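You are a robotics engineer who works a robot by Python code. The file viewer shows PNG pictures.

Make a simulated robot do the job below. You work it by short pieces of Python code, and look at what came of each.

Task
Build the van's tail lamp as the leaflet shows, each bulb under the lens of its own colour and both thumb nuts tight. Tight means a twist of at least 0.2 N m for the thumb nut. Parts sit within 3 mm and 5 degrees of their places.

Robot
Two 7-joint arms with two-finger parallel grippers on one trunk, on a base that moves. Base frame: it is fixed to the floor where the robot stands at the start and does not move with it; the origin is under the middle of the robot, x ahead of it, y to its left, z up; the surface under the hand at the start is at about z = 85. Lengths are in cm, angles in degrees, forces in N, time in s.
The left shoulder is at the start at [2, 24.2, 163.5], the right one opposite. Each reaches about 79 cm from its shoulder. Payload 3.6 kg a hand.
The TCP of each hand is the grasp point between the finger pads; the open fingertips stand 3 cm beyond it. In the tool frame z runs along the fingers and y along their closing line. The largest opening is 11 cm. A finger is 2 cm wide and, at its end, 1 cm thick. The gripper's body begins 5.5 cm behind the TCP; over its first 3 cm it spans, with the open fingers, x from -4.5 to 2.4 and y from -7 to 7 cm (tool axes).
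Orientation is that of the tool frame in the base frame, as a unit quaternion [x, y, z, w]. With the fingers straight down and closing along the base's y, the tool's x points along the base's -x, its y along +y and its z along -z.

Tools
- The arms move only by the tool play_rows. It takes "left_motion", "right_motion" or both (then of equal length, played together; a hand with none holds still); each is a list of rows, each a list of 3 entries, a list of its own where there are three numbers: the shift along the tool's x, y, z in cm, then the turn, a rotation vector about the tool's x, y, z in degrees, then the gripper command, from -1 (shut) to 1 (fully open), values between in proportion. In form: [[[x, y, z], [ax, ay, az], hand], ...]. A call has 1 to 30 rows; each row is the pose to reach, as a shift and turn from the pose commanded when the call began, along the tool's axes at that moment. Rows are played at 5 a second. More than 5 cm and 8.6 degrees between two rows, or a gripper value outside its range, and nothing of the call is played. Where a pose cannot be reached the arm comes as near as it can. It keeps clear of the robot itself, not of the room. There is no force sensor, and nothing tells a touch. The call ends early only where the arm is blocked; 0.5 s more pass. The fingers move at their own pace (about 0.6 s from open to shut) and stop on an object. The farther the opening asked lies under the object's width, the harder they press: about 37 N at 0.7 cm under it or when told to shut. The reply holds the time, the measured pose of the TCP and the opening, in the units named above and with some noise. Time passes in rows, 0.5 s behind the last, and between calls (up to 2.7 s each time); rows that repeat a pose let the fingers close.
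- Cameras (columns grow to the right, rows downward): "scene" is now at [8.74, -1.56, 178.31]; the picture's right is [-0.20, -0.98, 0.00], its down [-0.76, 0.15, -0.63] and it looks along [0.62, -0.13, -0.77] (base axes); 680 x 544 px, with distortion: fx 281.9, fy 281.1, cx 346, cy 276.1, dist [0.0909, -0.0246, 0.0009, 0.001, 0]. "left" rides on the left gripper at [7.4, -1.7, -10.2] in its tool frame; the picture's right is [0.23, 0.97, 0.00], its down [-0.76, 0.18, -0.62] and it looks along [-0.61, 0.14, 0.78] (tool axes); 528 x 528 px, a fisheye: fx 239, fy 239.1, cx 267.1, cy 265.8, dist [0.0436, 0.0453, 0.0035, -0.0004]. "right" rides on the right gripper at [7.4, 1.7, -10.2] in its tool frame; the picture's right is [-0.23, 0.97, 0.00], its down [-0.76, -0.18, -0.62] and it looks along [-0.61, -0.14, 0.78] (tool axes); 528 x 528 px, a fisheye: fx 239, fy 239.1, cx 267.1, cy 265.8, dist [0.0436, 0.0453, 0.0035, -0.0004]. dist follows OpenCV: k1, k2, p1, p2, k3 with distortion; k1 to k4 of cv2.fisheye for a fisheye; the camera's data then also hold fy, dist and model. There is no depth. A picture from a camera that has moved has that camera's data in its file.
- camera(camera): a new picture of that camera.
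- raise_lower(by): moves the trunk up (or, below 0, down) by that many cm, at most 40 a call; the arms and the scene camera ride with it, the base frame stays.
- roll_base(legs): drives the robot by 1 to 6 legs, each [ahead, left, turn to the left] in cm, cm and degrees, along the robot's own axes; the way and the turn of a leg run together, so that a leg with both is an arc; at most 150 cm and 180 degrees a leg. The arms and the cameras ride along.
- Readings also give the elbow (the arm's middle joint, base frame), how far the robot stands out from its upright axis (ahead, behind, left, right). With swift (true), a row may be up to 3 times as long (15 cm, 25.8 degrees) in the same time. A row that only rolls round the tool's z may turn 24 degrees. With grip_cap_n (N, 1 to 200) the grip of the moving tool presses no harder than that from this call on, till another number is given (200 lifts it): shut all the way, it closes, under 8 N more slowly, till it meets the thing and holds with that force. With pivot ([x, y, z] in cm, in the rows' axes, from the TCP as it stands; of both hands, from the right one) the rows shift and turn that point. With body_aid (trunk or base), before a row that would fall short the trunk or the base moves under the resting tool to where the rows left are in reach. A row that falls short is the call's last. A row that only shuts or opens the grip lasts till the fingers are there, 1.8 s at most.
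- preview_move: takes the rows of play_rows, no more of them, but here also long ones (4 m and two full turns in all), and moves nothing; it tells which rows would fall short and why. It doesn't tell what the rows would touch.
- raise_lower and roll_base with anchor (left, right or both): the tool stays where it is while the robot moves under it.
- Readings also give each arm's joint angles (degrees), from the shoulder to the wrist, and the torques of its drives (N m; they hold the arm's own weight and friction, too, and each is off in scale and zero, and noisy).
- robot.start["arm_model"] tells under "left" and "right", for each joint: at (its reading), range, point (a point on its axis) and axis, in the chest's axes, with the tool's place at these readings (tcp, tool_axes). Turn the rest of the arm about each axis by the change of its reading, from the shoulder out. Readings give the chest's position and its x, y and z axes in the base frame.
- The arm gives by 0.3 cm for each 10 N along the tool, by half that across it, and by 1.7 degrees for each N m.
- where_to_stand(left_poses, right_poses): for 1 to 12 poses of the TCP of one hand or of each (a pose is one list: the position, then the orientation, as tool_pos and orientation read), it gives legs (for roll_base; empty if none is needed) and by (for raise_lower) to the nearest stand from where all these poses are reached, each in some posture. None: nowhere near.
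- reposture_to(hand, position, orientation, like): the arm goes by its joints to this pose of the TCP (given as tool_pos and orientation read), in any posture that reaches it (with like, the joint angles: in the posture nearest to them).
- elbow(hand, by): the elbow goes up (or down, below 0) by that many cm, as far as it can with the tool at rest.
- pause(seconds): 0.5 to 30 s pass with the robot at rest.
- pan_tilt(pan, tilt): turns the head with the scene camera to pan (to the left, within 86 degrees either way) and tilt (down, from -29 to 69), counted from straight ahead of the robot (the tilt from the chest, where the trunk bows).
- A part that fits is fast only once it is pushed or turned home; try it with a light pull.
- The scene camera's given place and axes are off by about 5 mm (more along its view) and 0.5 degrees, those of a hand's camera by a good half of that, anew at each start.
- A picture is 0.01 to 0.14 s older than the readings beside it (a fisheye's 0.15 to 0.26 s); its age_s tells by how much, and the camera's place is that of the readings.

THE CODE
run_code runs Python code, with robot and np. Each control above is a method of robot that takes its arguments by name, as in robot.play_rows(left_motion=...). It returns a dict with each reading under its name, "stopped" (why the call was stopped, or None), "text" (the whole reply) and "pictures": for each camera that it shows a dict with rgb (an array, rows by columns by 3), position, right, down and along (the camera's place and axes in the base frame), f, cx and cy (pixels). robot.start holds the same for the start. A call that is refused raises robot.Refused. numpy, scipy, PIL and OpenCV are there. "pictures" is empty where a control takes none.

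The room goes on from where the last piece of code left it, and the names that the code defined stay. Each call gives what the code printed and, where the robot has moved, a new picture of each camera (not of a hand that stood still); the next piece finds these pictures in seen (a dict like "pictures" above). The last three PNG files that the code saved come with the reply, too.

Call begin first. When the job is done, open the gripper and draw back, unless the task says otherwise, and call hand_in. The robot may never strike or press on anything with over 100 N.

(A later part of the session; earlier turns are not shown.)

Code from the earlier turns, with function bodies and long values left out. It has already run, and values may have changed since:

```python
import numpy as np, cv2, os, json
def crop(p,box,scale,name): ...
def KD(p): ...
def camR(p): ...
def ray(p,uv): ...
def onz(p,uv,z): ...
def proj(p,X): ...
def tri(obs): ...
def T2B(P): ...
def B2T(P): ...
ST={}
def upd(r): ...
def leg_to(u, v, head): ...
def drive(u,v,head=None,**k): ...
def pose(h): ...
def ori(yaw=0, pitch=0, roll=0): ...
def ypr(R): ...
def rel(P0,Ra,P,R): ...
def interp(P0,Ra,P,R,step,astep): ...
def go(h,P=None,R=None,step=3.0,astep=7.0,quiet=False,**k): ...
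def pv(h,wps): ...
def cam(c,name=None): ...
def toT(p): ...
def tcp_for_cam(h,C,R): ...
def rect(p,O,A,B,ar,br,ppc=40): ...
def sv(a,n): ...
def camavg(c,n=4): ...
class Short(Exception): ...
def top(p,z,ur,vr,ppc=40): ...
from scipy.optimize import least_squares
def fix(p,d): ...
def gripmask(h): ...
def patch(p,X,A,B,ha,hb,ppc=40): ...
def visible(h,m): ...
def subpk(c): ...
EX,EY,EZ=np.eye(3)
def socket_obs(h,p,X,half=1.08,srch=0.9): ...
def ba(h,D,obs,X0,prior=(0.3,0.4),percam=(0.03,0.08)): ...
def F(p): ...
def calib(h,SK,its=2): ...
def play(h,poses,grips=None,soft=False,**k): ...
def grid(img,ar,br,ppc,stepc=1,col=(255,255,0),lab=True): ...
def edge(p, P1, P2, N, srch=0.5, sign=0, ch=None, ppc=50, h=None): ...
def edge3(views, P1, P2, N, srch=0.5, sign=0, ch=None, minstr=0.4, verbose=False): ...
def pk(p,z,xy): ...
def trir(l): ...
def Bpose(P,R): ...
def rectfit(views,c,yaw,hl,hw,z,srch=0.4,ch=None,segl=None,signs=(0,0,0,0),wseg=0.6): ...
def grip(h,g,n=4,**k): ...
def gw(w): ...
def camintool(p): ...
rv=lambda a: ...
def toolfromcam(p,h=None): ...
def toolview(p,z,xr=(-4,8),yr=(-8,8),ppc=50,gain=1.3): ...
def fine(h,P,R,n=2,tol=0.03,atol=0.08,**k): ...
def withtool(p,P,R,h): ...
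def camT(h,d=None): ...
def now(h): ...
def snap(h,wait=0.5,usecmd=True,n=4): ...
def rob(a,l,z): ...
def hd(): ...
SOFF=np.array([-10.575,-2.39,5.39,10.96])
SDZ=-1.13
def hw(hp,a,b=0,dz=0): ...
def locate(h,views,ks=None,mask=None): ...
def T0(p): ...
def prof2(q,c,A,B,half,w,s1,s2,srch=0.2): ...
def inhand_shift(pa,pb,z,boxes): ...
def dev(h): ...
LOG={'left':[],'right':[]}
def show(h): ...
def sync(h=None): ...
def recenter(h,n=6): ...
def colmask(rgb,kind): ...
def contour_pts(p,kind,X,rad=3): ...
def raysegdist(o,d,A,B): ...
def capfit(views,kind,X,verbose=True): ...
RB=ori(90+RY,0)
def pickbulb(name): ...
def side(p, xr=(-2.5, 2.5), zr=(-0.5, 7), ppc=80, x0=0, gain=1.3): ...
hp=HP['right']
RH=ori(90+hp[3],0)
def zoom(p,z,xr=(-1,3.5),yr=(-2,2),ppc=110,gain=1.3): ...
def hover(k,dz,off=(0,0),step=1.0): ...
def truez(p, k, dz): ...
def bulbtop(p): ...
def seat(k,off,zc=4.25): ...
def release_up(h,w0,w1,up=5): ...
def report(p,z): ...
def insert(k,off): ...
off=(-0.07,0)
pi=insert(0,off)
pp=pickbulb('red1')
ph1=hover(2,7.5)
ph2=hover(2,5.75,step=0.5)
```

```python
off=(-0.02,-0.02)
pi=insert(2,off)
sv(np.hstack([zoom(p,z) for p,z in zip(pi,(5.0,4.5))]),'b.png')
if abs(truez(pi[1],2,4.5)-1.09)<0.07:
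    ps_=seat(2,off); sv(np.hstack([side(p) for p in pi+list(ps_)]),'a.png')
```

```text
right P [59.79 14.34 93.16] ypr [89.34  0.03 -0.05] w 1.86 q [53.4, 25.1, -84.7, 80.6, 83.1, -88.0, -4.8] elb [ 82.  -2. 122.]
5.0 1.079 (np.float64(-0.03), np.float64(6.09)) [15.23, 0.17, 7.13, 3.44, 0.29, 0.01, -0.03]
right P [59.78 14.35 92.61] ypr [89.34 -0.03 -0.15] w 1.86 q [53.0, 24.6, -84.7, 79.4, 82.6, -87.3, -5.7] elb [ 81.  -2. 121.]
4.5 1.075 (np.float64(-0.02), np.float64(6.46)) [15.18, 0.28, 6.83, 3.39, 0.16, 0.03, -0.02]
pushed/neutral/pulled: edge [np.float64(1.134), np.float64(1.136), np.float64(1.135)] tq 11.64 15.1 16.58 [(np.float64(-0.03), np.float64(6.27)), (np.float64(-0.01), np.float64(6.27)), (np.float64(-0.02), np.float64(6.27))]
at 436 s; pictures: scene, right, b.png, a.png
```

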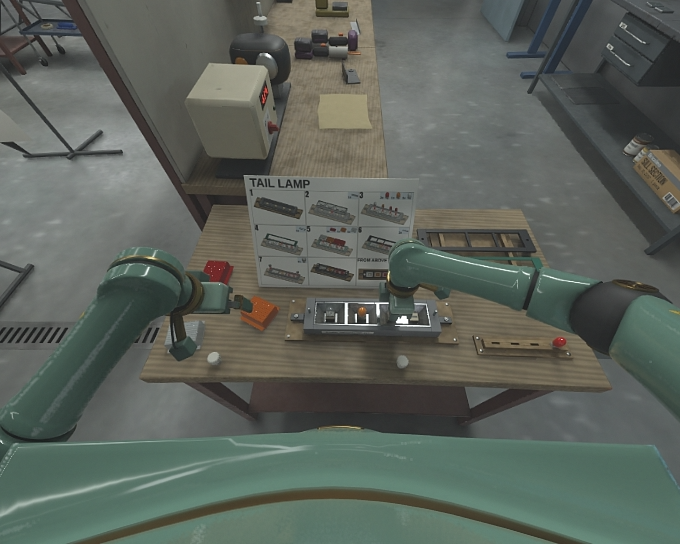

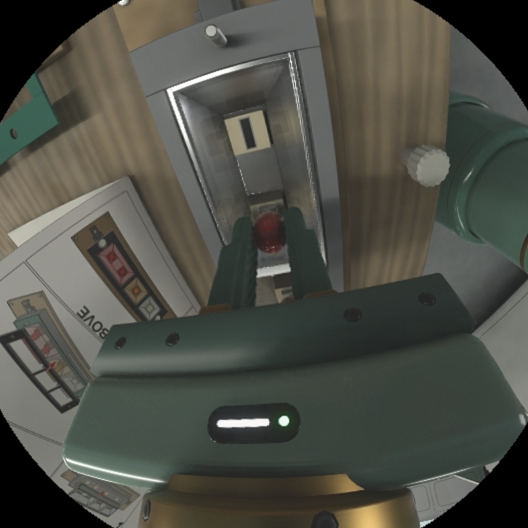

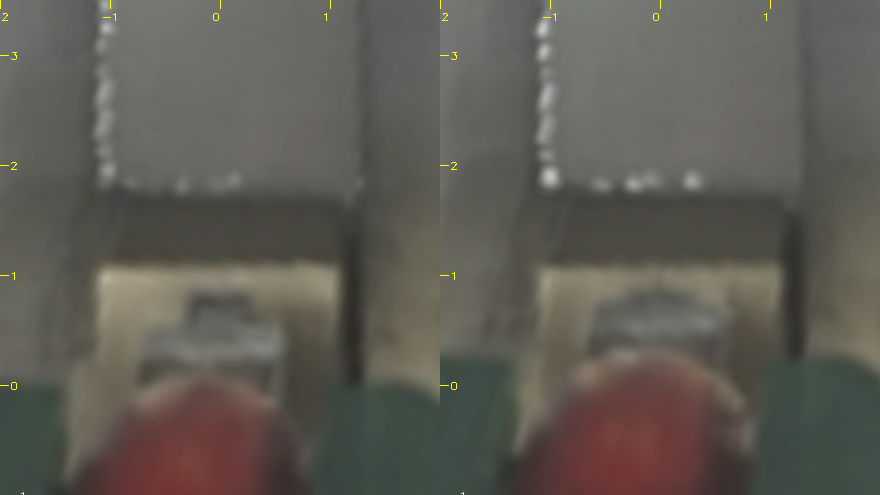

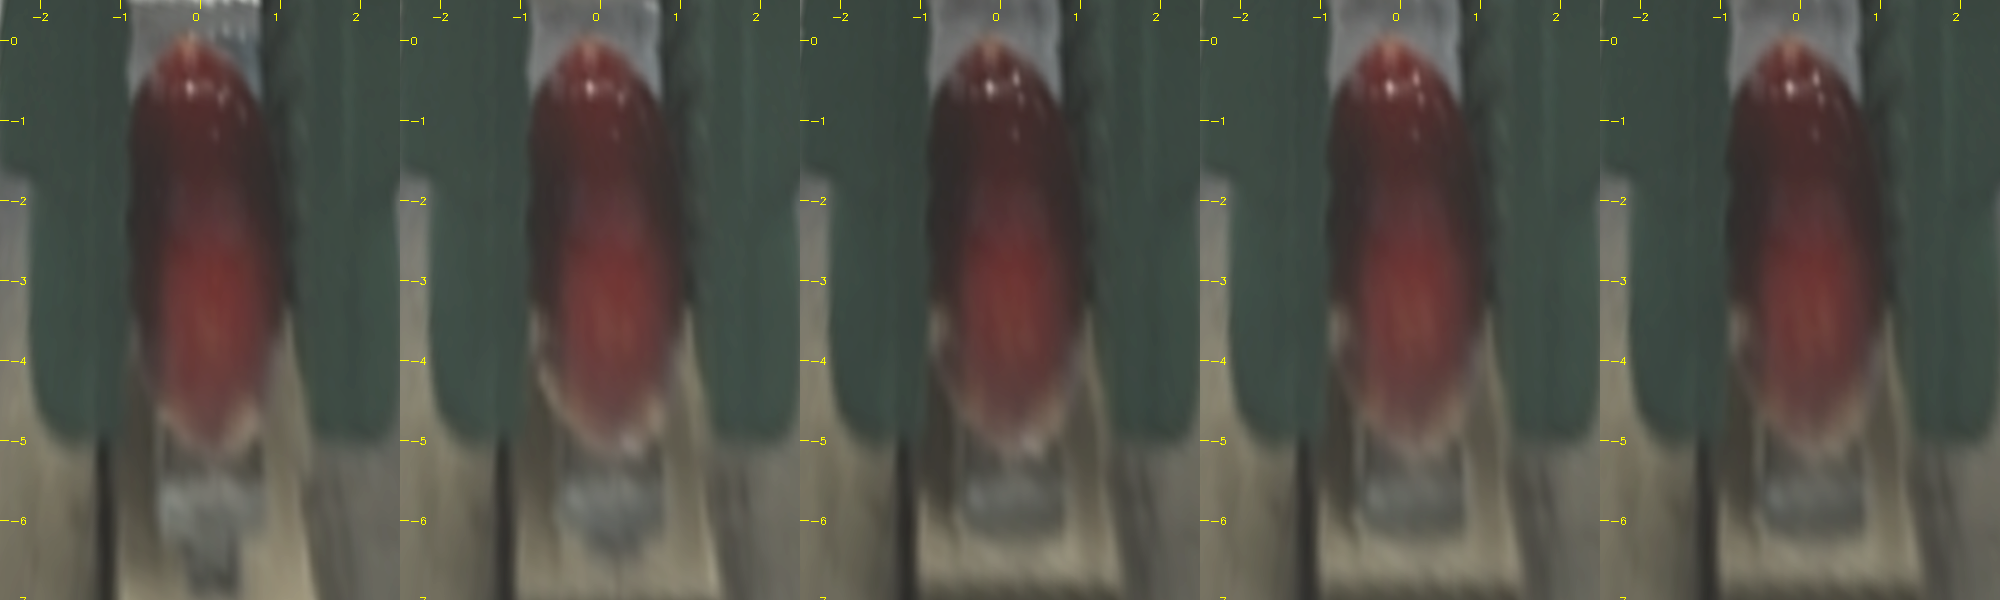

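```python
release_up('right',1.7,3.0,6.5)
go('right',[78,12,99],RB,quiet=True)
pp=pickbulb('red2')
go('right',[78,12,100],RH,quiet=True); go('right',hw(hp,SOFF[3],0,9.5),RH,quiet=True)
ph1=hover(3,7.5); ph2=hover(3,5.75,step=0.5)
report(ph1,7.5); report(ph2,5.75)
sv(np.hstack([side(p) for p in pp]),'a.png'); sv(np.hstack([zoom(ph1,7.5),zoom(ph2,5.75)]),'b.png')
```

```text
right P [59.85 14.27 98.77] ypr [89.35 -0.09  0.06] w 2.98 q [58.4, 28.7, -84.0, 90.0, 89.9, -95.9, 2.2] elb [ 84.  -1. 124.]
right P [98.11  7.94 91.29] ypr [89.33  0.07 -0.05] w 3.39 q [42.2, 65.9, -78.0, 73.0, 96.7, -61.6, -64.3] elb [ 98. -15. 128.]
grip right -1 w 1.88
  dev [-0.01 -0.05  0.06] [-0.09  0.06 -0.03] tq [10.21, 8.39, 6.4, 1.09, 0.14, 0.05, 0.0]
  dev [0.03 0.04 0.01] [-0.12  0.08 -0.08] tq [9.69, 8.84, 6.87, 1.57, 0.05, 0.16, 0.03]
right P [98.08  7.98 96.99] ypr [89.32  0.07 -0.05] w 1.88 q [45.7, 72.8, -76.3, 83.1, 99.0, -69.0, -58.8] elb [100. -16. 131.]
right P [65.31 14.28 95.65] ypr [89.37  0.11  0.18] w 1.88 q [54.7, 35.0, -83.2, 88.6, 86.1, -89.3, -7.0] elb [ 87.  -4. 123.]
right P [65.43 14.24 93.85] ypr [89.39  0.08  0.28] w 1.88 q [53.1, 33.8, -83.3, 85.8, 84.0, -86.8, -9.2] elb [ 87.  -3. 123.]
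socket y (np.float64(0.019), np.float64(2.201)) end x 1.141
socket y (np.float64(-0.003), np.float64(2.196)) end x 1.064
at 457 s; pictures: scene, right, a.png, b.png
```

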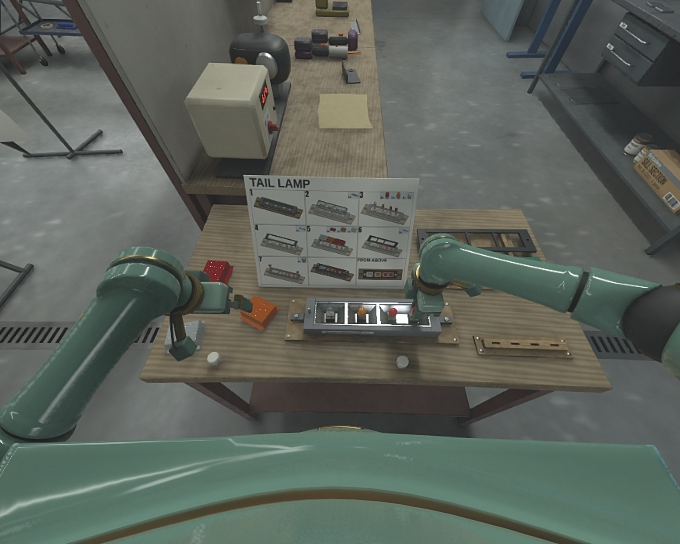

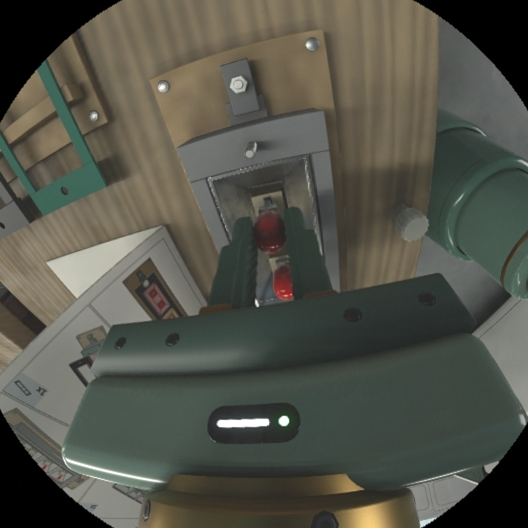

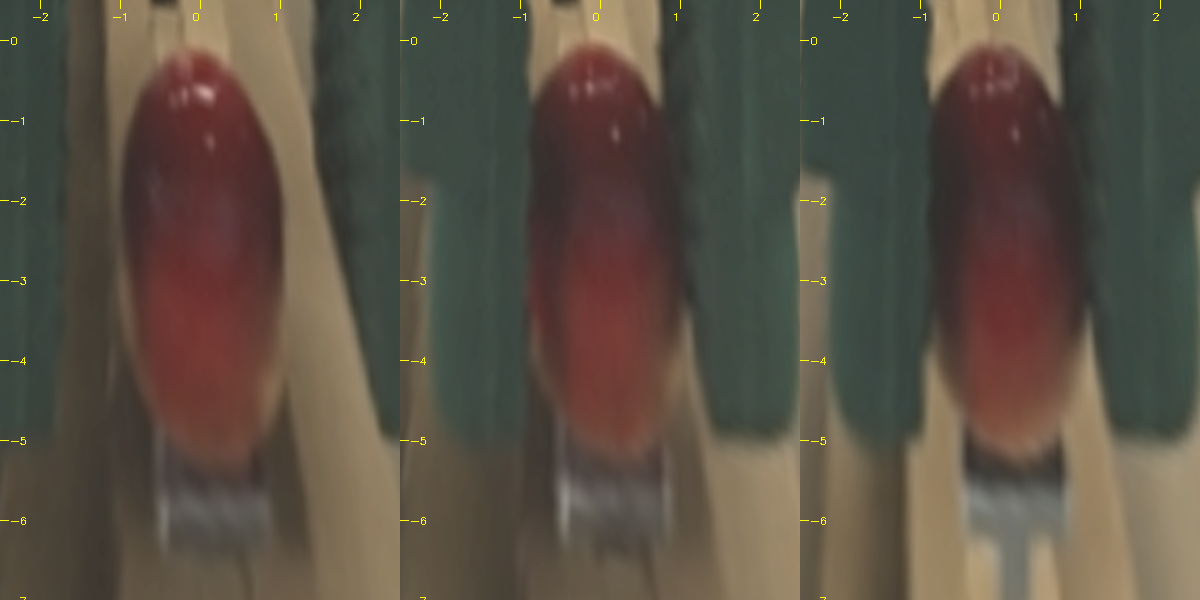

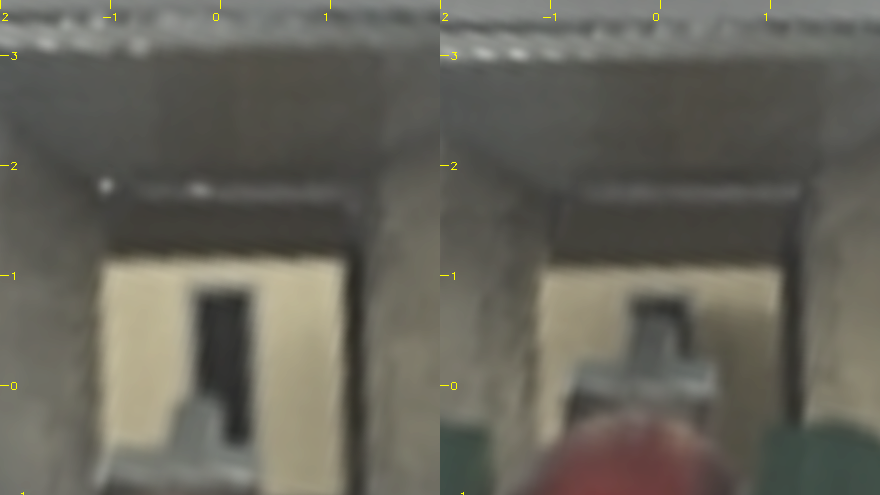

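```python
off=(-0.02,0)
pi=insert(3,off)
sv(np.hstack([zoom(p,z) for p,z in zip(pi,(5.0,4.5))]),'b.png')
if abs(truez(pi[1],3,4.5)-1.09)<0.07:
    ps_=seat(3,off); sv(np.hstack([side(p) for p in pi+list(ps_)]),'a.png')
```

```text
right P [65.42 14.24 93.09] ypr [89.38  0.1   0.17] w 1.88 q [52.4, 33.2, -83.3, 84.2, 83.2, -85.7, -10.1] elb [ 86.  -4. 122.]
5.0 1.084 (np.float64(-0.01), np.float64(6.12)) [15.28, 1.71, 7.26, 3.31, 0.02, 0.03, -0.03]
right P [65.39 14.25 92.54] ypr [89.4   0.04  0.15] w 1.88 q [51.9, 32.8, -83.3, 83.3, 82.7, -85.0, -10.8] elb [ 85.  -3. 122.]
4.5 1.045 (np.float64(0.01), np.float64(6.29)) [15.52, 1.04, 7.39, 3.23, 0.0, 0.08, -0.02]
pushed/neutral/pulled: edge [np.float64(1.146), np.float64(1.146), np.float64(1.147)] tq 11.54 13.96 14.8 [(np.float64(0.02), np.float64(6.3)), (np.float64(0.01), np.float64(6.3)), (np.float64(0.01), np.float64(6.3))]
at 465 s; pictures: scene, right, b.png, a.png
```

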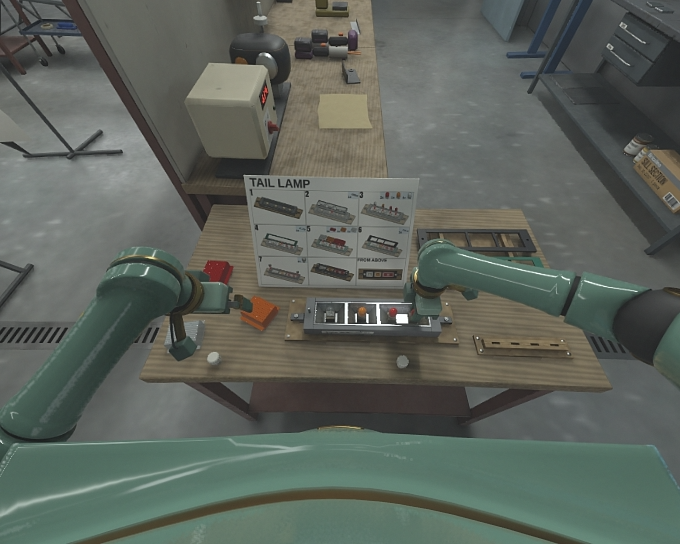

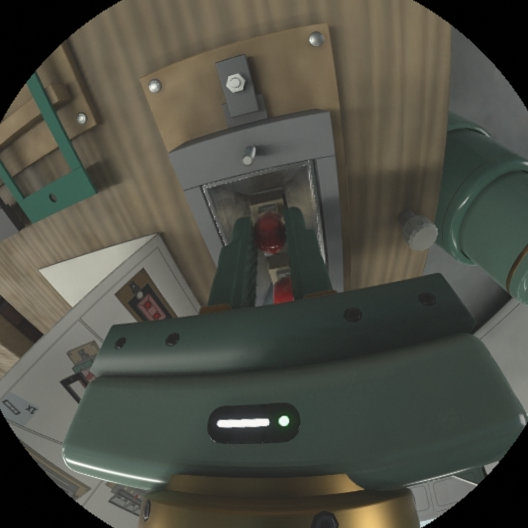

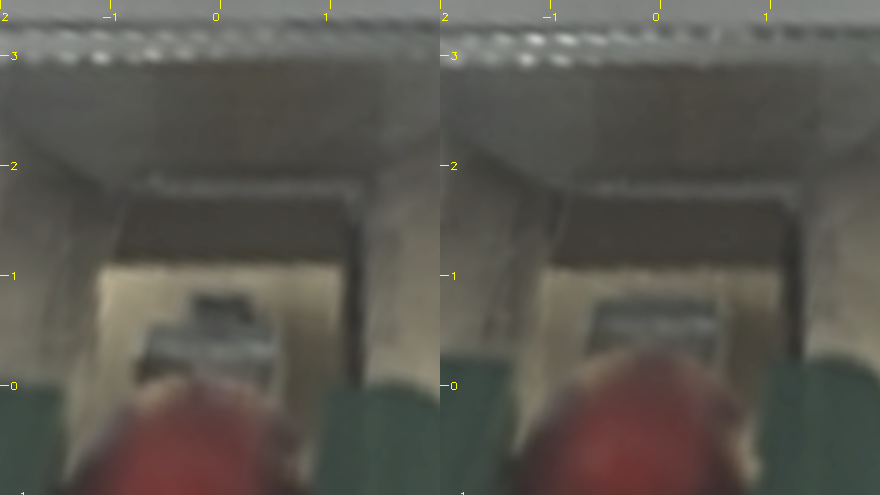

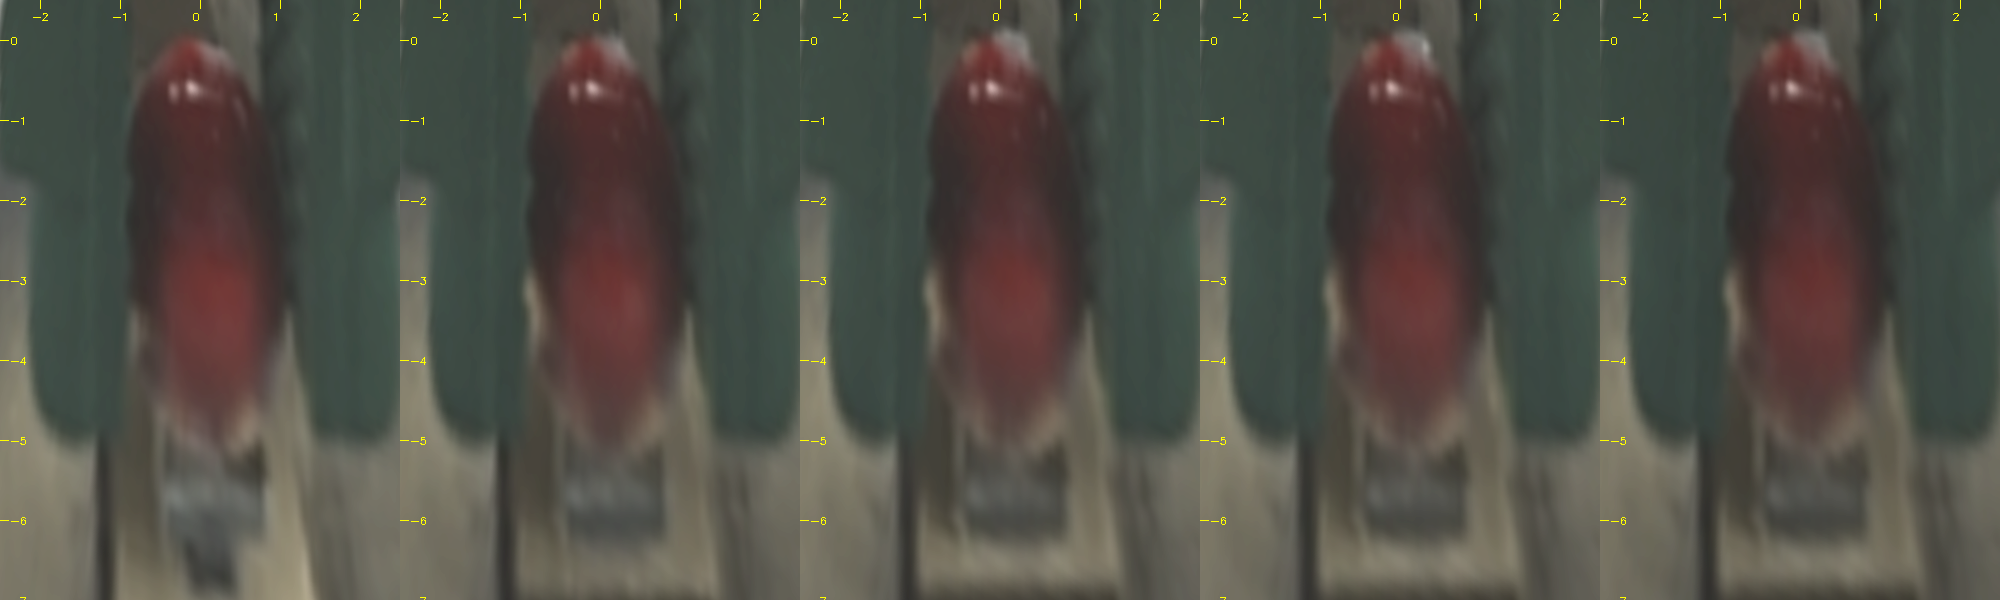

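```python
ps_=seat(3,off,4.34)
release_up('right',1.7,3.0,6.5); grip('right',1,3)
cv=[]
for P,R in (([68,14.3,98],ori(90,0)),([60,18,98],ori(0,0)),([50,18,98],ori(0,0)),([56,9,99],ori(0,15))):
    go('right',P,R,quiet=True); cv.append(snap('right'))
for k,kind in((1,'amber'),(2,'red'),(3,'red')):
    X=hw(hp,SOFF[k],0,SDZ+2.1); print(X); capfit(cv,kind,X)
sv(np.vstack([grid(top(F(p),88.65,(35,74),(8,21),33)*1.3,(35,74),(8,21),33) for p in cv[1:]]),'a.png')
```

```text
pushed/neutral/pulled: edge [np.float64(1.146), np.float64(1.147), np.float64(1.146)] tq 12.34 14.62 16.05 [(np.float64(0.0), np.float64(6.3)), (np.float64(0.02), np.float64(6.3)), (np.float64(0.01), np.float64(6.3))]
right P [65.33 14.24 98.75] ypr [89.44 -0.02  0.05] w 2.98 q [57.5, 36.8, -82.6, 93.2, 90.2, -93.8, -3.6] elb [ 88.  -3. 125.]
grip right 1 w 10.96
[52.1  14.38 90.24]
amber 3 [51.99 14.35 90.82 90.65  0.81  0.04  0.03] 0.039
[59.88 14.3  90.24]
red 3 [59.8  14.29 90.77 90.28  0.89  0.02  0.02] 0.025
[65.45 14.24 90.24]
red 3 [65.37 14.22 90.78 90.27  0.89  0.02  0.01] 0.021
at 482 s; pictures: scene, right, a.png
```

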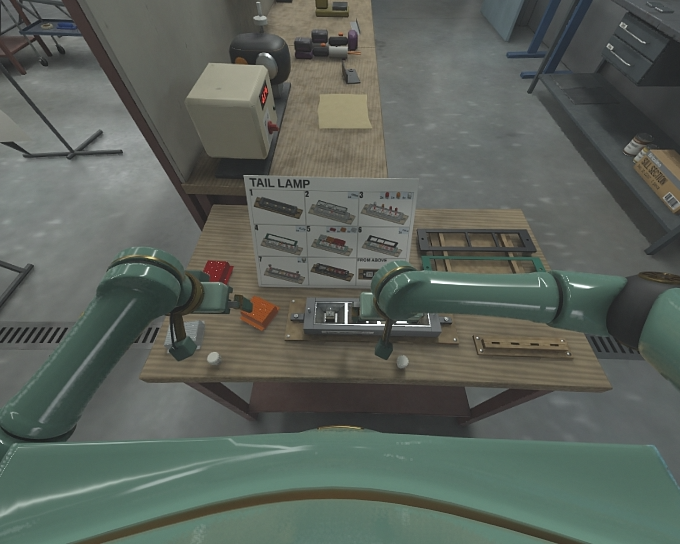

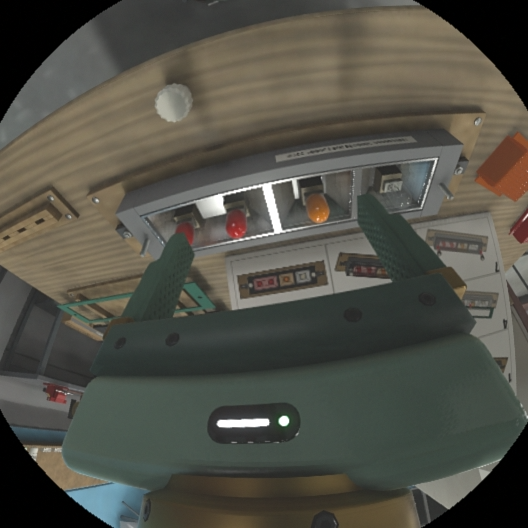

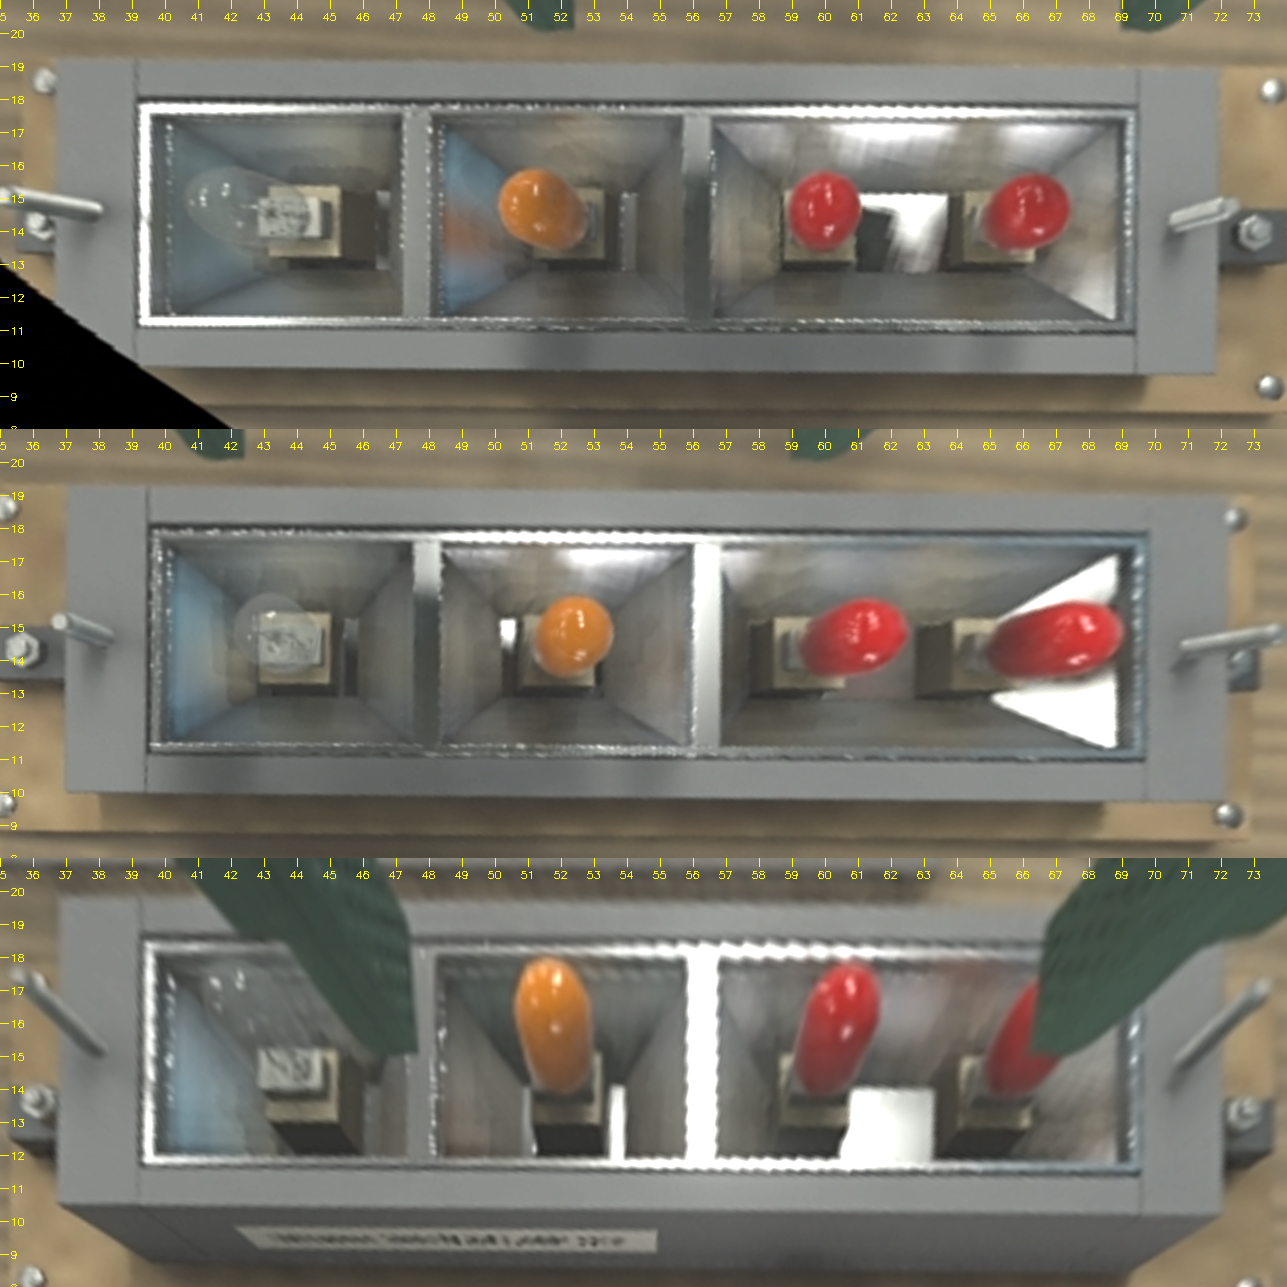

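```python
go('right',[70,10,103],ori(20,10))
go('left',[30,8,106],ori(0,25))
r=drive(72,-30.5,90); r=drive(72,-30.5,135); sync(); robot.pan_tilt(pan=-40,tilt=55)
show('right'); show('left')
r=upd(robot.raise_lower(by=-4)); sync(); print(B2T(ST['chest position']))
pv('right',[([87.3,30.3,100],ori(90,0)),([87.3,30.3,89.5],ori(90,0)),([87.5,41.2,100],ori(90,0)),([87.5,41.2,90],ori(90,0)),([87.5,41.2,100],ori(180,0)),([87.5,41.2,90],ori(269,0)),([54.5,14.3,100],ori(269,0)),([54.5,14.3,92],ori(269,0))])
```

```text
right P [ 69.82  10.13 103.06] ypr [20.04 10.05  0.02] w 10.96 q [60.9, 54.5, -87.8, 115.9, 80.5, -83.7, 70.2] elb [ 95.  -8. 129.]
left P [ 30.05   8.06 106.04] ypr [-0.07 25.19 -0.19] w 10.98 q [8.5, 21.8, -31.0, 129.5, 54.6, -128.7, 84.1] elb [ 13. -19. 110.]
base [ 71.67 -30.62] 90.1 None
base [ 71.85 -30.44] 135.1 None
right P [ 61.01  12.98 102.98] ypr [64.76 10.02  0.02] w 10.96 q [60.8, 54.4, -87.9, 115.9, 80.4, -83.8, 70.4] elb [ 91.  18. 129.]
left P [ 34.33 -16.43 106.01] ypr [44.71 24.98 -0.1 ] w 10.98 q [8.5, 21.8, -31.0, 129.5, 54.6, -128.5, 84.0] elb [ 41. -48. 110.]
[ 70.98 -29.22 135.59]
right hand would fall short: row 7, 8 (row 7: the arm would meet the robot's body; short by 10.6 cm and 0.0 degrees; another posture of the arm reaches the last pose; with body_aid the robot looks for a place from which the rows are in reach)
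at 492 s; pictures: scene, right, left
```

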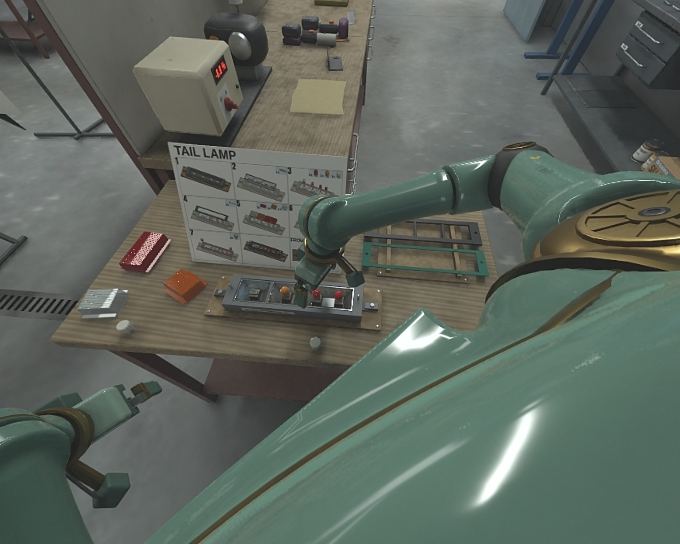

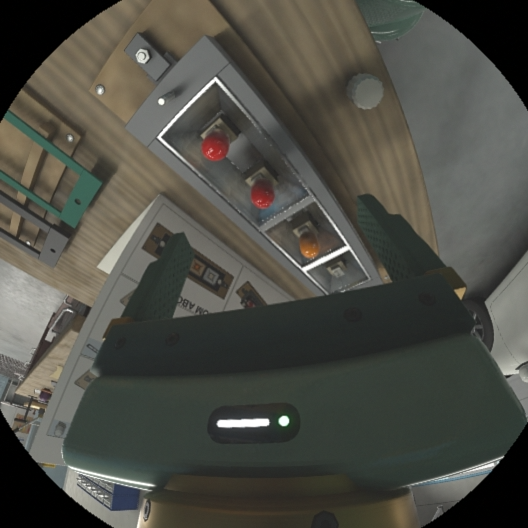

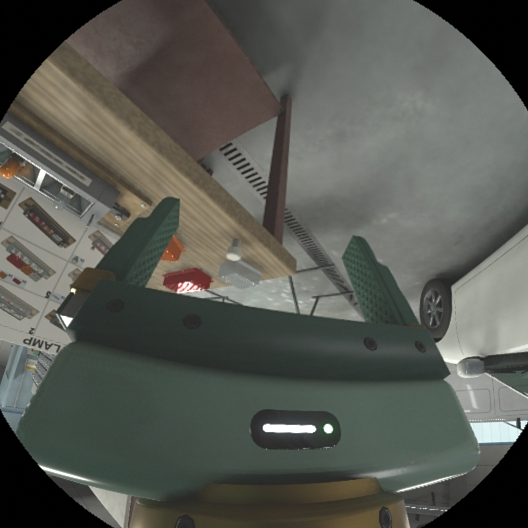

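```python
go('right',[62,14.3,98],ori(90,0)); recenter('right')
sv_=[]
for P,R in (([63,16,96],ori(90,0)),([70,14.3,96],ori(90,0)),([55,14.3,96],ori(90,0)),([44,14.3,96],ori(90,0)),([36,16,96],ori(90,0))):
    try: go('right',P,R,quiet=True); sv_.append(snap('right'))
    except Short: pass
sv(np.vstack([np.hstack([grid(top(F(p),91.65,(u-3,u+3),(11.3,17.3),50)*1.3,(u-3,u+3),(11.3,17.3),50) for p in sv_]) for u in (38.7,70.2)]),'a.png')
go('right',[62,14,99],ori(90,0),quiet=True)
gv=[]
for P,R in (([76,26,98],ori(90,0)),([70,32,96],ori(90,0)),([82,32,97],ori(90,0)),([96,32,96],ori(90,0))):
    P=np.array(P,float)
    if P[0]<75: P[0]=74
    go('right',P,R); gv.append(snap('right'))
sv(np.vstack([grid(top(F(p),87.3,(68,108),(24,38),30)*1.2,(68,108),(24,38),30) for p in gv[1:]]),'b.png')
```

```text
right P [62.07 14.32 98.04] ypr [90.06 -0.   -0.35] w 10.96 q [57.5, 51.8, -80.9, 108.9, 92.9, -95.2, 41.3] elb [ 90.  18. 123.]
recenter right 7 [0.05 0.09 0.01] [-0.32 -0.02 -0.1 ]
NOTE ['right hand out of reach, approached as far as the arm can: row 3 (row 3: the arm is stretched; short by 0.4 cm and 0.0 degrees)']
STOPPED None
right P [36.3  15.61 96.26] ypr [89.81  0.07  0.15] w 10.96 q [70.6, -12.0, -75.8, 9.3, 92.8, -85.5, 2.1] elb [ 60.   2. 125.]
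right P [75.98 26.62 97.77] ypr [90.37 -0.14 -0.09] w 10.96 q [44.6, 72.5, -66.9, 100.1, 96.4, -83.4, 6.4] elb [101.  16. 127.]
right P [73.99 32.52 95.85] ypr [90.47 -0.18 -0.21] w 10.96 q [48.0, 62.7, -65.3, 80.7, 98.2, -85.6, -4.3] elb [ 96.  17. 125.]
right P [81.94 32.59 96.75] ypr [90.41 -0.11  0.21] w 10.96 q [41.5, 75.0, -64.0, 86.7, 100.7, -78.0, -12.2] elb [102.  15. 128.]
right P [95.85 32.69 95.79] ypr [90.37 -0.06  0.13] w 10.96 q [29.4, 89.0, -67.2, 82.9, 110.3, -58.6, -37.8] elb [107.  13. 133.]
at 516 s; pictures: scene, right, a.png, b.png
```

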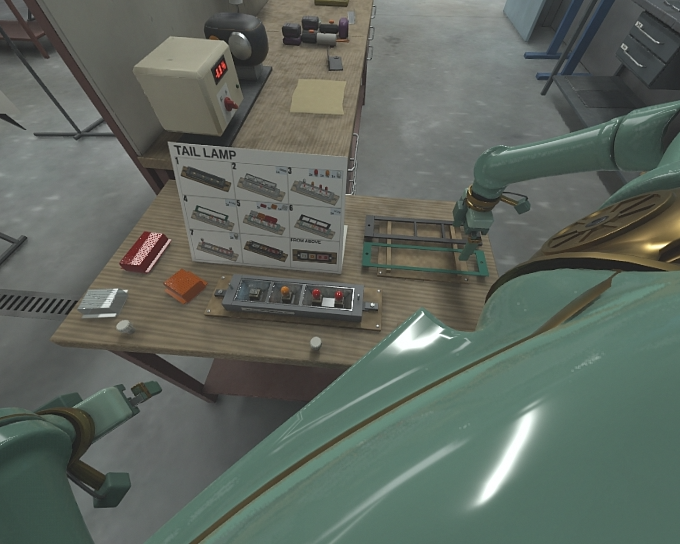

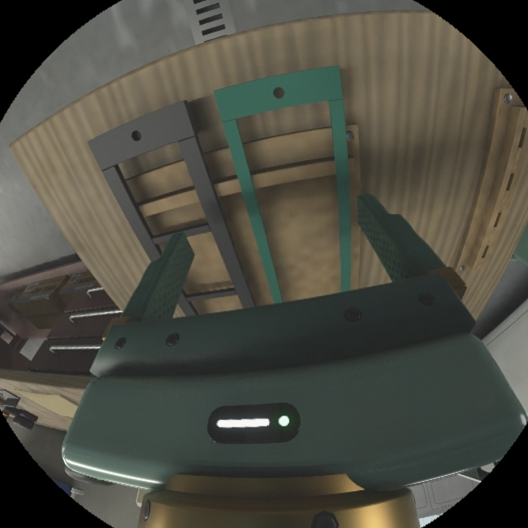

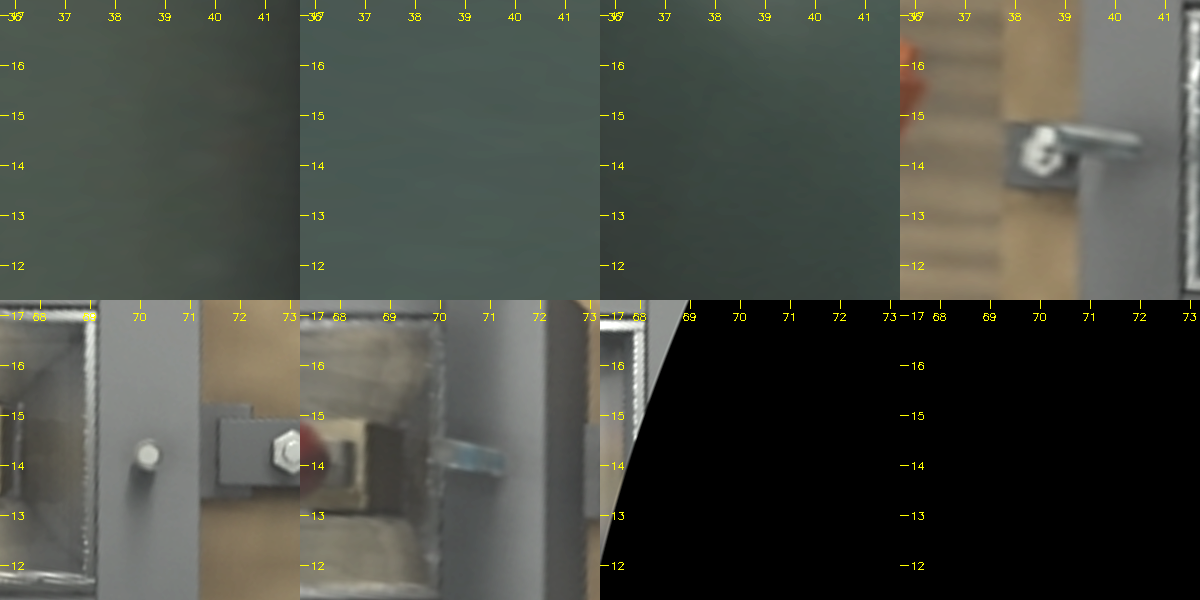

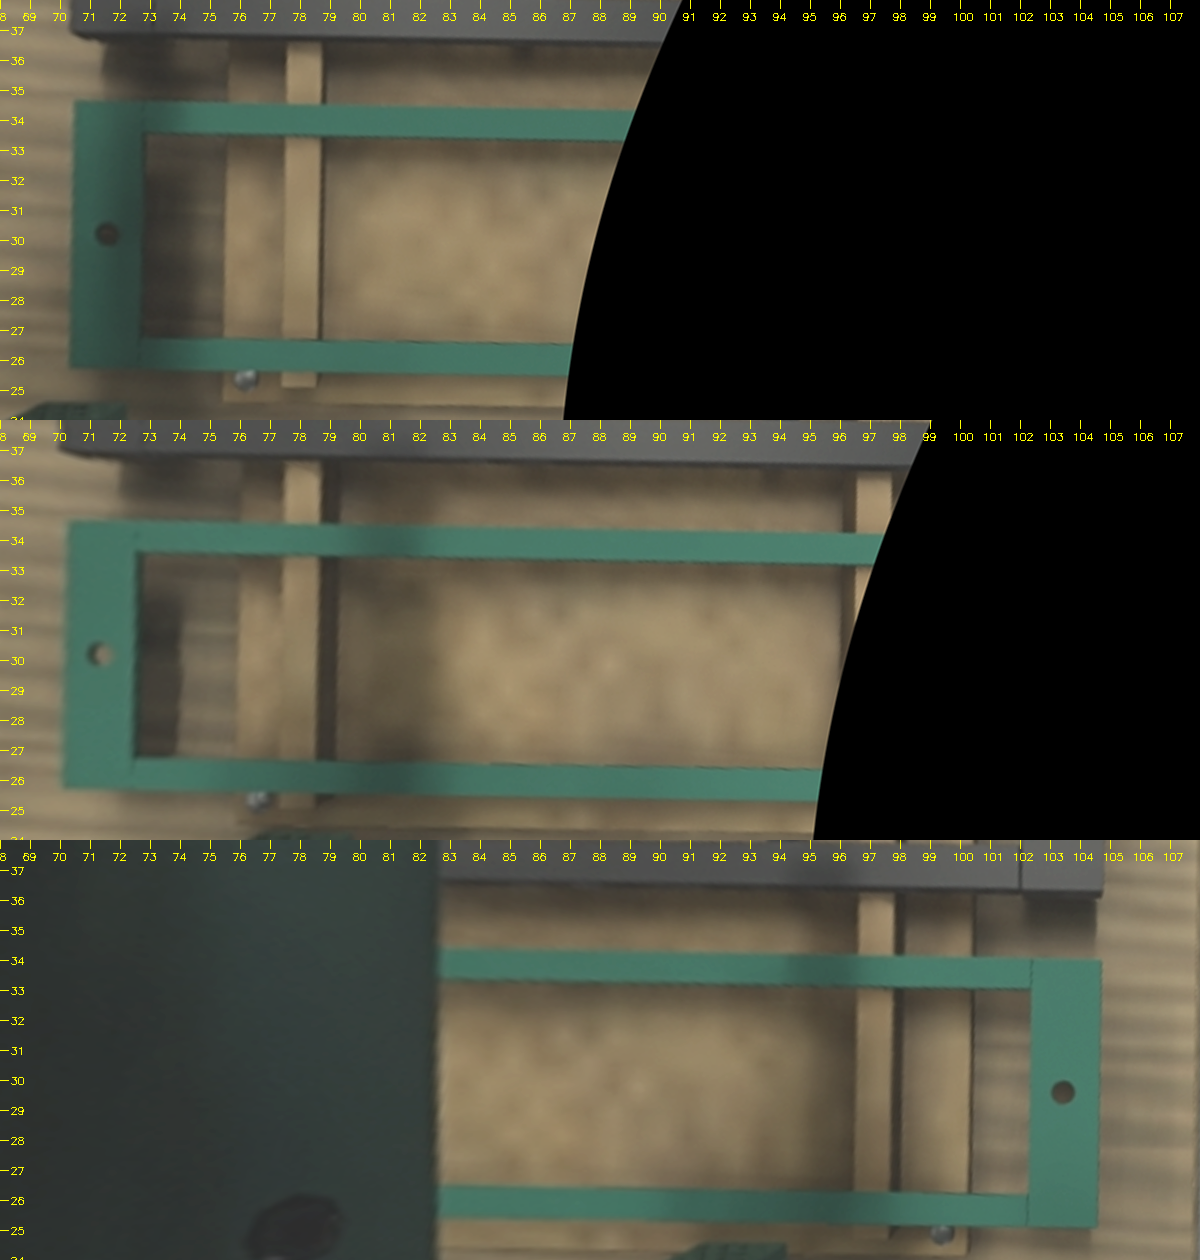

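```python
LOG['right']=[]; go('right',[80,24,98],ori(90,0)); recenter('right',8)
sv_=[]
for P,R in (([70,14.3,96],ori(90,0)),([63,16,96],ori(90,0)),([66,19,96],ori(45,0)),([55,14.3,96],ori(90,0)),([44,14.3,96],ori(90,0)),([42,18.5,96],ori(45,0)),([42,19,96],ori(0,0))):
    go('right',P,R); sv_.append(snap('right'))
sv(np.vstack([np.hstack([grid(top(F(p),91.65,(u-2,u+2),(12.3,16.3),90)*1.3,(u-2,u+2),(12.3,16.3),90) for p in ps]) for u,ps in ((38.7,sv_[4:]),(70.2,sv_[:3]))]),'a.png')
go('right',[62,14,99],ori(90,0),quiet=True)
gv=[]
for P,R in (([76,26,98],ori(90,0)),([75,32,96],ori(90,0)),([75,36,96],ori(20,0)),([84,32,97],ori(90,0)),([96,32,96],ori(90,0)),([103,30,96],ori(90,0))):
    go('right',P,R); gv.append(snap('right'))
```

```text
right P [79.91 24.48 97.76] ypr [90.33 -0.08  0.18] w 10.96 q [35.4, 79.6, -62.2, 107.3, 93.7, -78.0, 5.9] elb [104.  15. 129.]
recenter right 9 [-0.11  0.47 -0.25] [ 0.15 -0.06  0.39]
right P [70.1  14.16 96.06] ypr [89.79 -0.25  0.23] w 10.96 q [40.6, 63.3, -69.7, 117.4, 85.1, -91.8, 36.3] elb [ 98.  16. 123.]
right P [63.04 16.07 96.07] ypr [89.82 -0.25 -0.01] w 10.96 q [47.0, 51.2, -69.7, 105.2, 89.4, -98.0, 36.3] elb [ 91.  17. 121.]
right P [65.97 19.13 96.13] ypr [44.92 -0.21  0.05] w 10.96 q [45.6, 56.3, -67.7, 103.8, 90.3, -94.4, 73.7] elb [ 94.  17. 122.]
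right P [55.03 14.31 95.99] ypr [89.99  0.08 -0.1 ] w 10.96 q [52.2, 37.2, -71.5, 93.8, 90.4, -102.1, 39.7] elb [ 84.  16. 119.]
right P [44.14 14.34 96.13] ypr [89.82  0.03 -0.21] w 10.96 q [59.0, 16.7, -71.0, 66.2, 89.5, -101.5, 32.4] elb [ 73.  12. 119.]
right P [42.05 18.52 96.06] ypr [44.94 -0.33  0.05] w 10.96 q [62.2, 10.3, -67.8, 47.8, 87.8, -98.1, 64.0] elb [ 69.  11. 121.]
right P [42.1  19.09 96.03] ypr [-0.1  -0.02 -0.06] w 10.96 q [61.8, 10.1, -65.8, 47.1, 86.3, -98.3, 108.0] elb [ 69.  11. 121.]
right P [76.06 25.97 97.97] ypr [89.87  0.37  0.03] w 10.96 q [39.0, 72.4, -60.5, 101.7, 95.5, -84.9, 8.0] elb [101.  15. 127.]
right P [74.96 32.07 95.91] ypr [89.8   0.16 -0.04] w 10.96 q [42.5, 64.0, -59.0, 83.2, 97.0, -86.5, -3.5] elb [ 98.  16. 125.]
right P [75.1  35.97 95.92] ypr [20.03  0.11 -0.15] w 10.96 q [46.8, 59.8, -59.3, 71.1, 98.4, -87.4, 58.2] elb [ 95.  17. 124.]
right P [84.05 31.94 97.04] ypr [90.05  0.2   0.13] w 10.96 q [32.6, 77.9, -56.0, 89.0, 100.6, -76.6, -13.7] elb [104.  15. 129.]
right P [96.12 32.04 96.16] ypr [89.81  0.28 -0.01] w 10.96 q [21.2, 90.5, -60.4, 84.8, 110.6, -56.9, -37.3] elb [107.  13. 134.]
right P [103.11  29.98  96.13] ypr [89.81  0.3   0.09] w 10.96 q [16.5, 97.6, -68.4, 84.4, 121.3, -44.1, -54.5] elb [108.  12. 137.]
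at 553 s; pictures: scene, right, a.png
```

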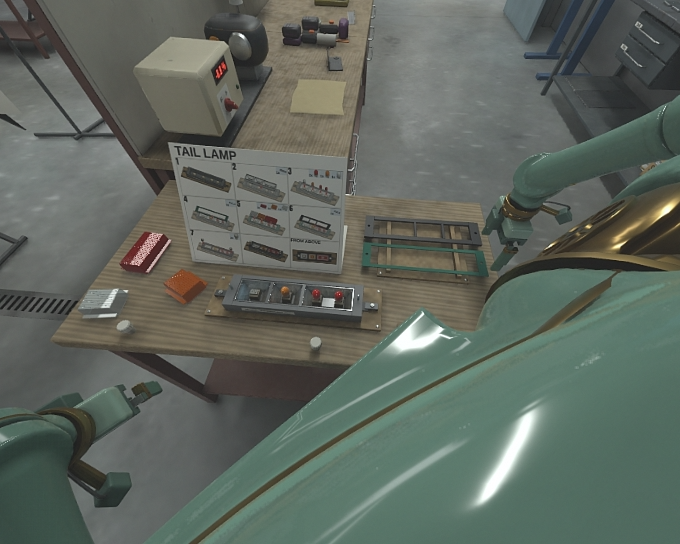

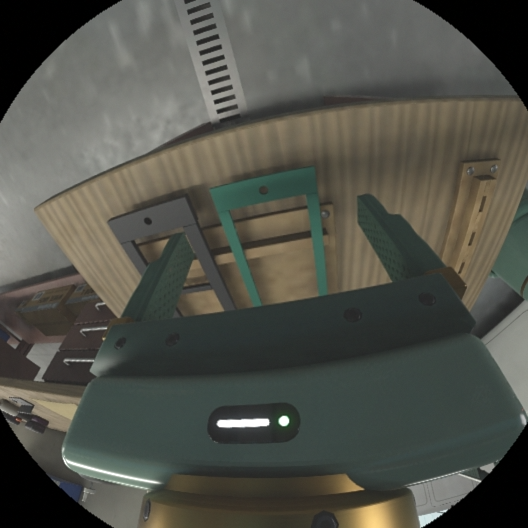

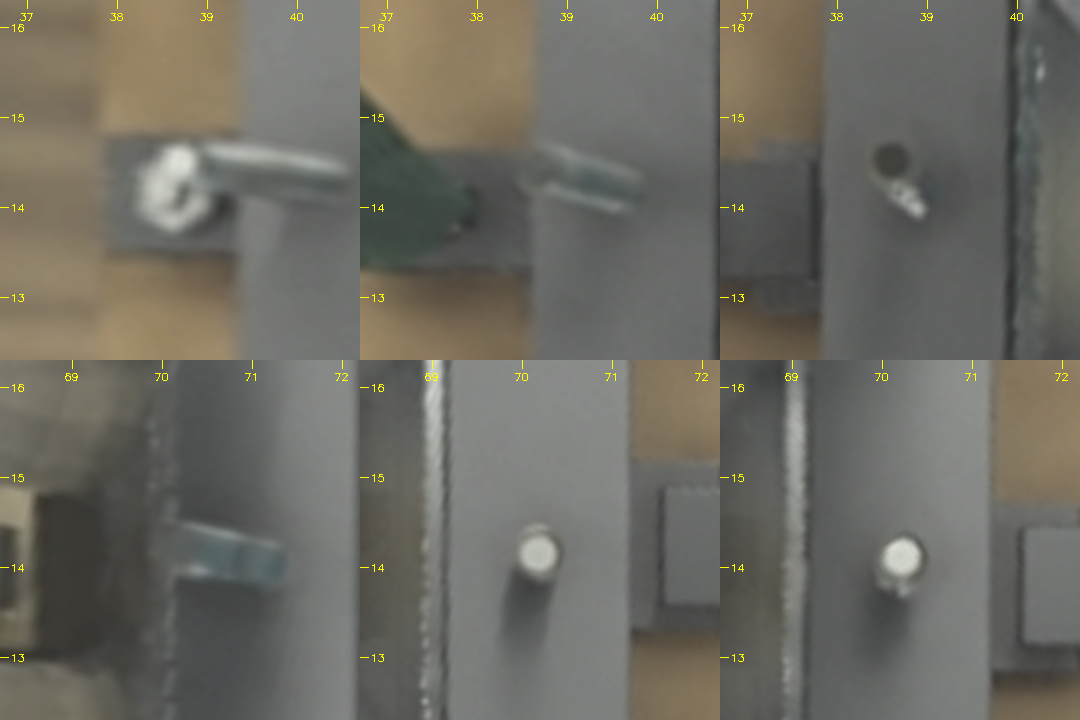

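```python
def circ(q,X,r0,sign=1,ch=None,srch=0.18,n=32,A=EX,B=EY,its=3):
    X=np.array(X,float); rr=np.linspace(-srch,srch,25); th=np.arange(n)*2*np.pi/n; r=r0
    img=q['rgb'].astype(np.float32); g=img.mean(2) if ch is None else img@np.array(ch,np.float32)
    for it in range(its):
        Dd=np.cos(th)[:,None]*A+np.sin(th)[:,None]*B
        W=X+(r+rr)[None,:,None]*Dd[:,None,:]; m=proj(q,W).astype(np.float32)
        pr_=cv2.remap(g,m[...,0],m[...,1],cv2.INTER_CUBIC); d=np.gradient(cv2.GaussianBlur(pr_,(7,1),1.5),axis=1)
        d=abs(d) if sign==0 else d*sign
        i=d.argmax(1); e=rr[i]; w=np.clip(d.max(1)/np.median(d.max(1)),0,1)
        s_=least_squares(lambda x:w*(x[0]*np.cos(th)+x[1]*np.sin(th)+x[2]-e),[0,0,0],loss='soft_l1',f_scale=0.02)
        X=X+s_.x[0]*A+s_.x[1]*B; r+=s_.x[2]
    return X,r,np.median(abs(s_.fun))
GREEN=[-1,1,0]
def circ3(views,X,r0,**k):
    obs=[]
    for p in views:
        q=F(p); _,m=patch(q,X,EX,EY,r0+.3,r0+.3,10)
        if not visible(p['h'],m): continue
        c,r,res=circ(q,X,r0,**k); obs.append((q,proj(q,c))); print('   ',c,round(r,3),round(res,3),'cam',q['position'])
    if len(obs)>1: T=tri(obs); print(T); return T[0]
g1=circ3(gv,[71.6,30.7,87.0],0.38,ch=GREEN,srch=0.3); g2=circ3(gv,[103.2,30.3,87.0],0.38,ch=GREEN,srch=0.3)
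sv(np.vstack([grid(top(F(p),87.0,(68,108),(24,38),30)*1.2,(68,108),(24,38),30) for p in (gv[1],gv[3],gv[4])]),'b.png')
```

```text
[71.48 30.77 87.  ] 0.34 0.018 cam [ 83.28  24.61 108.1 ]
    [71.55 30.66 87.  ] 0.357 0.016 cam [ 82.28  30.61 106.1 ]
    [71.67 30.76 87.  ] 0.369 0.019 cam [ 76.18  28.68 106.1 ]
    [71.35 30.65 87.  ] 0.339 0.025 cam [ 91.28  30.61 107.1 ]
(array([71.76, 30.67, 87.42]), [0.47, 0.31, 0.67, 0.13])
    [103.31  30.37  87.  ] 0.374 0.001 cam [103.28  30.61 106.1 ]
    [103.18  30.42  87.  ] 0.368 0.007 cam [110.28  28.61 106.1 ]
(array([103.31,  30.38,  87.34]), [0.06, 0.05])
at 553 s; pictures: b.png
```

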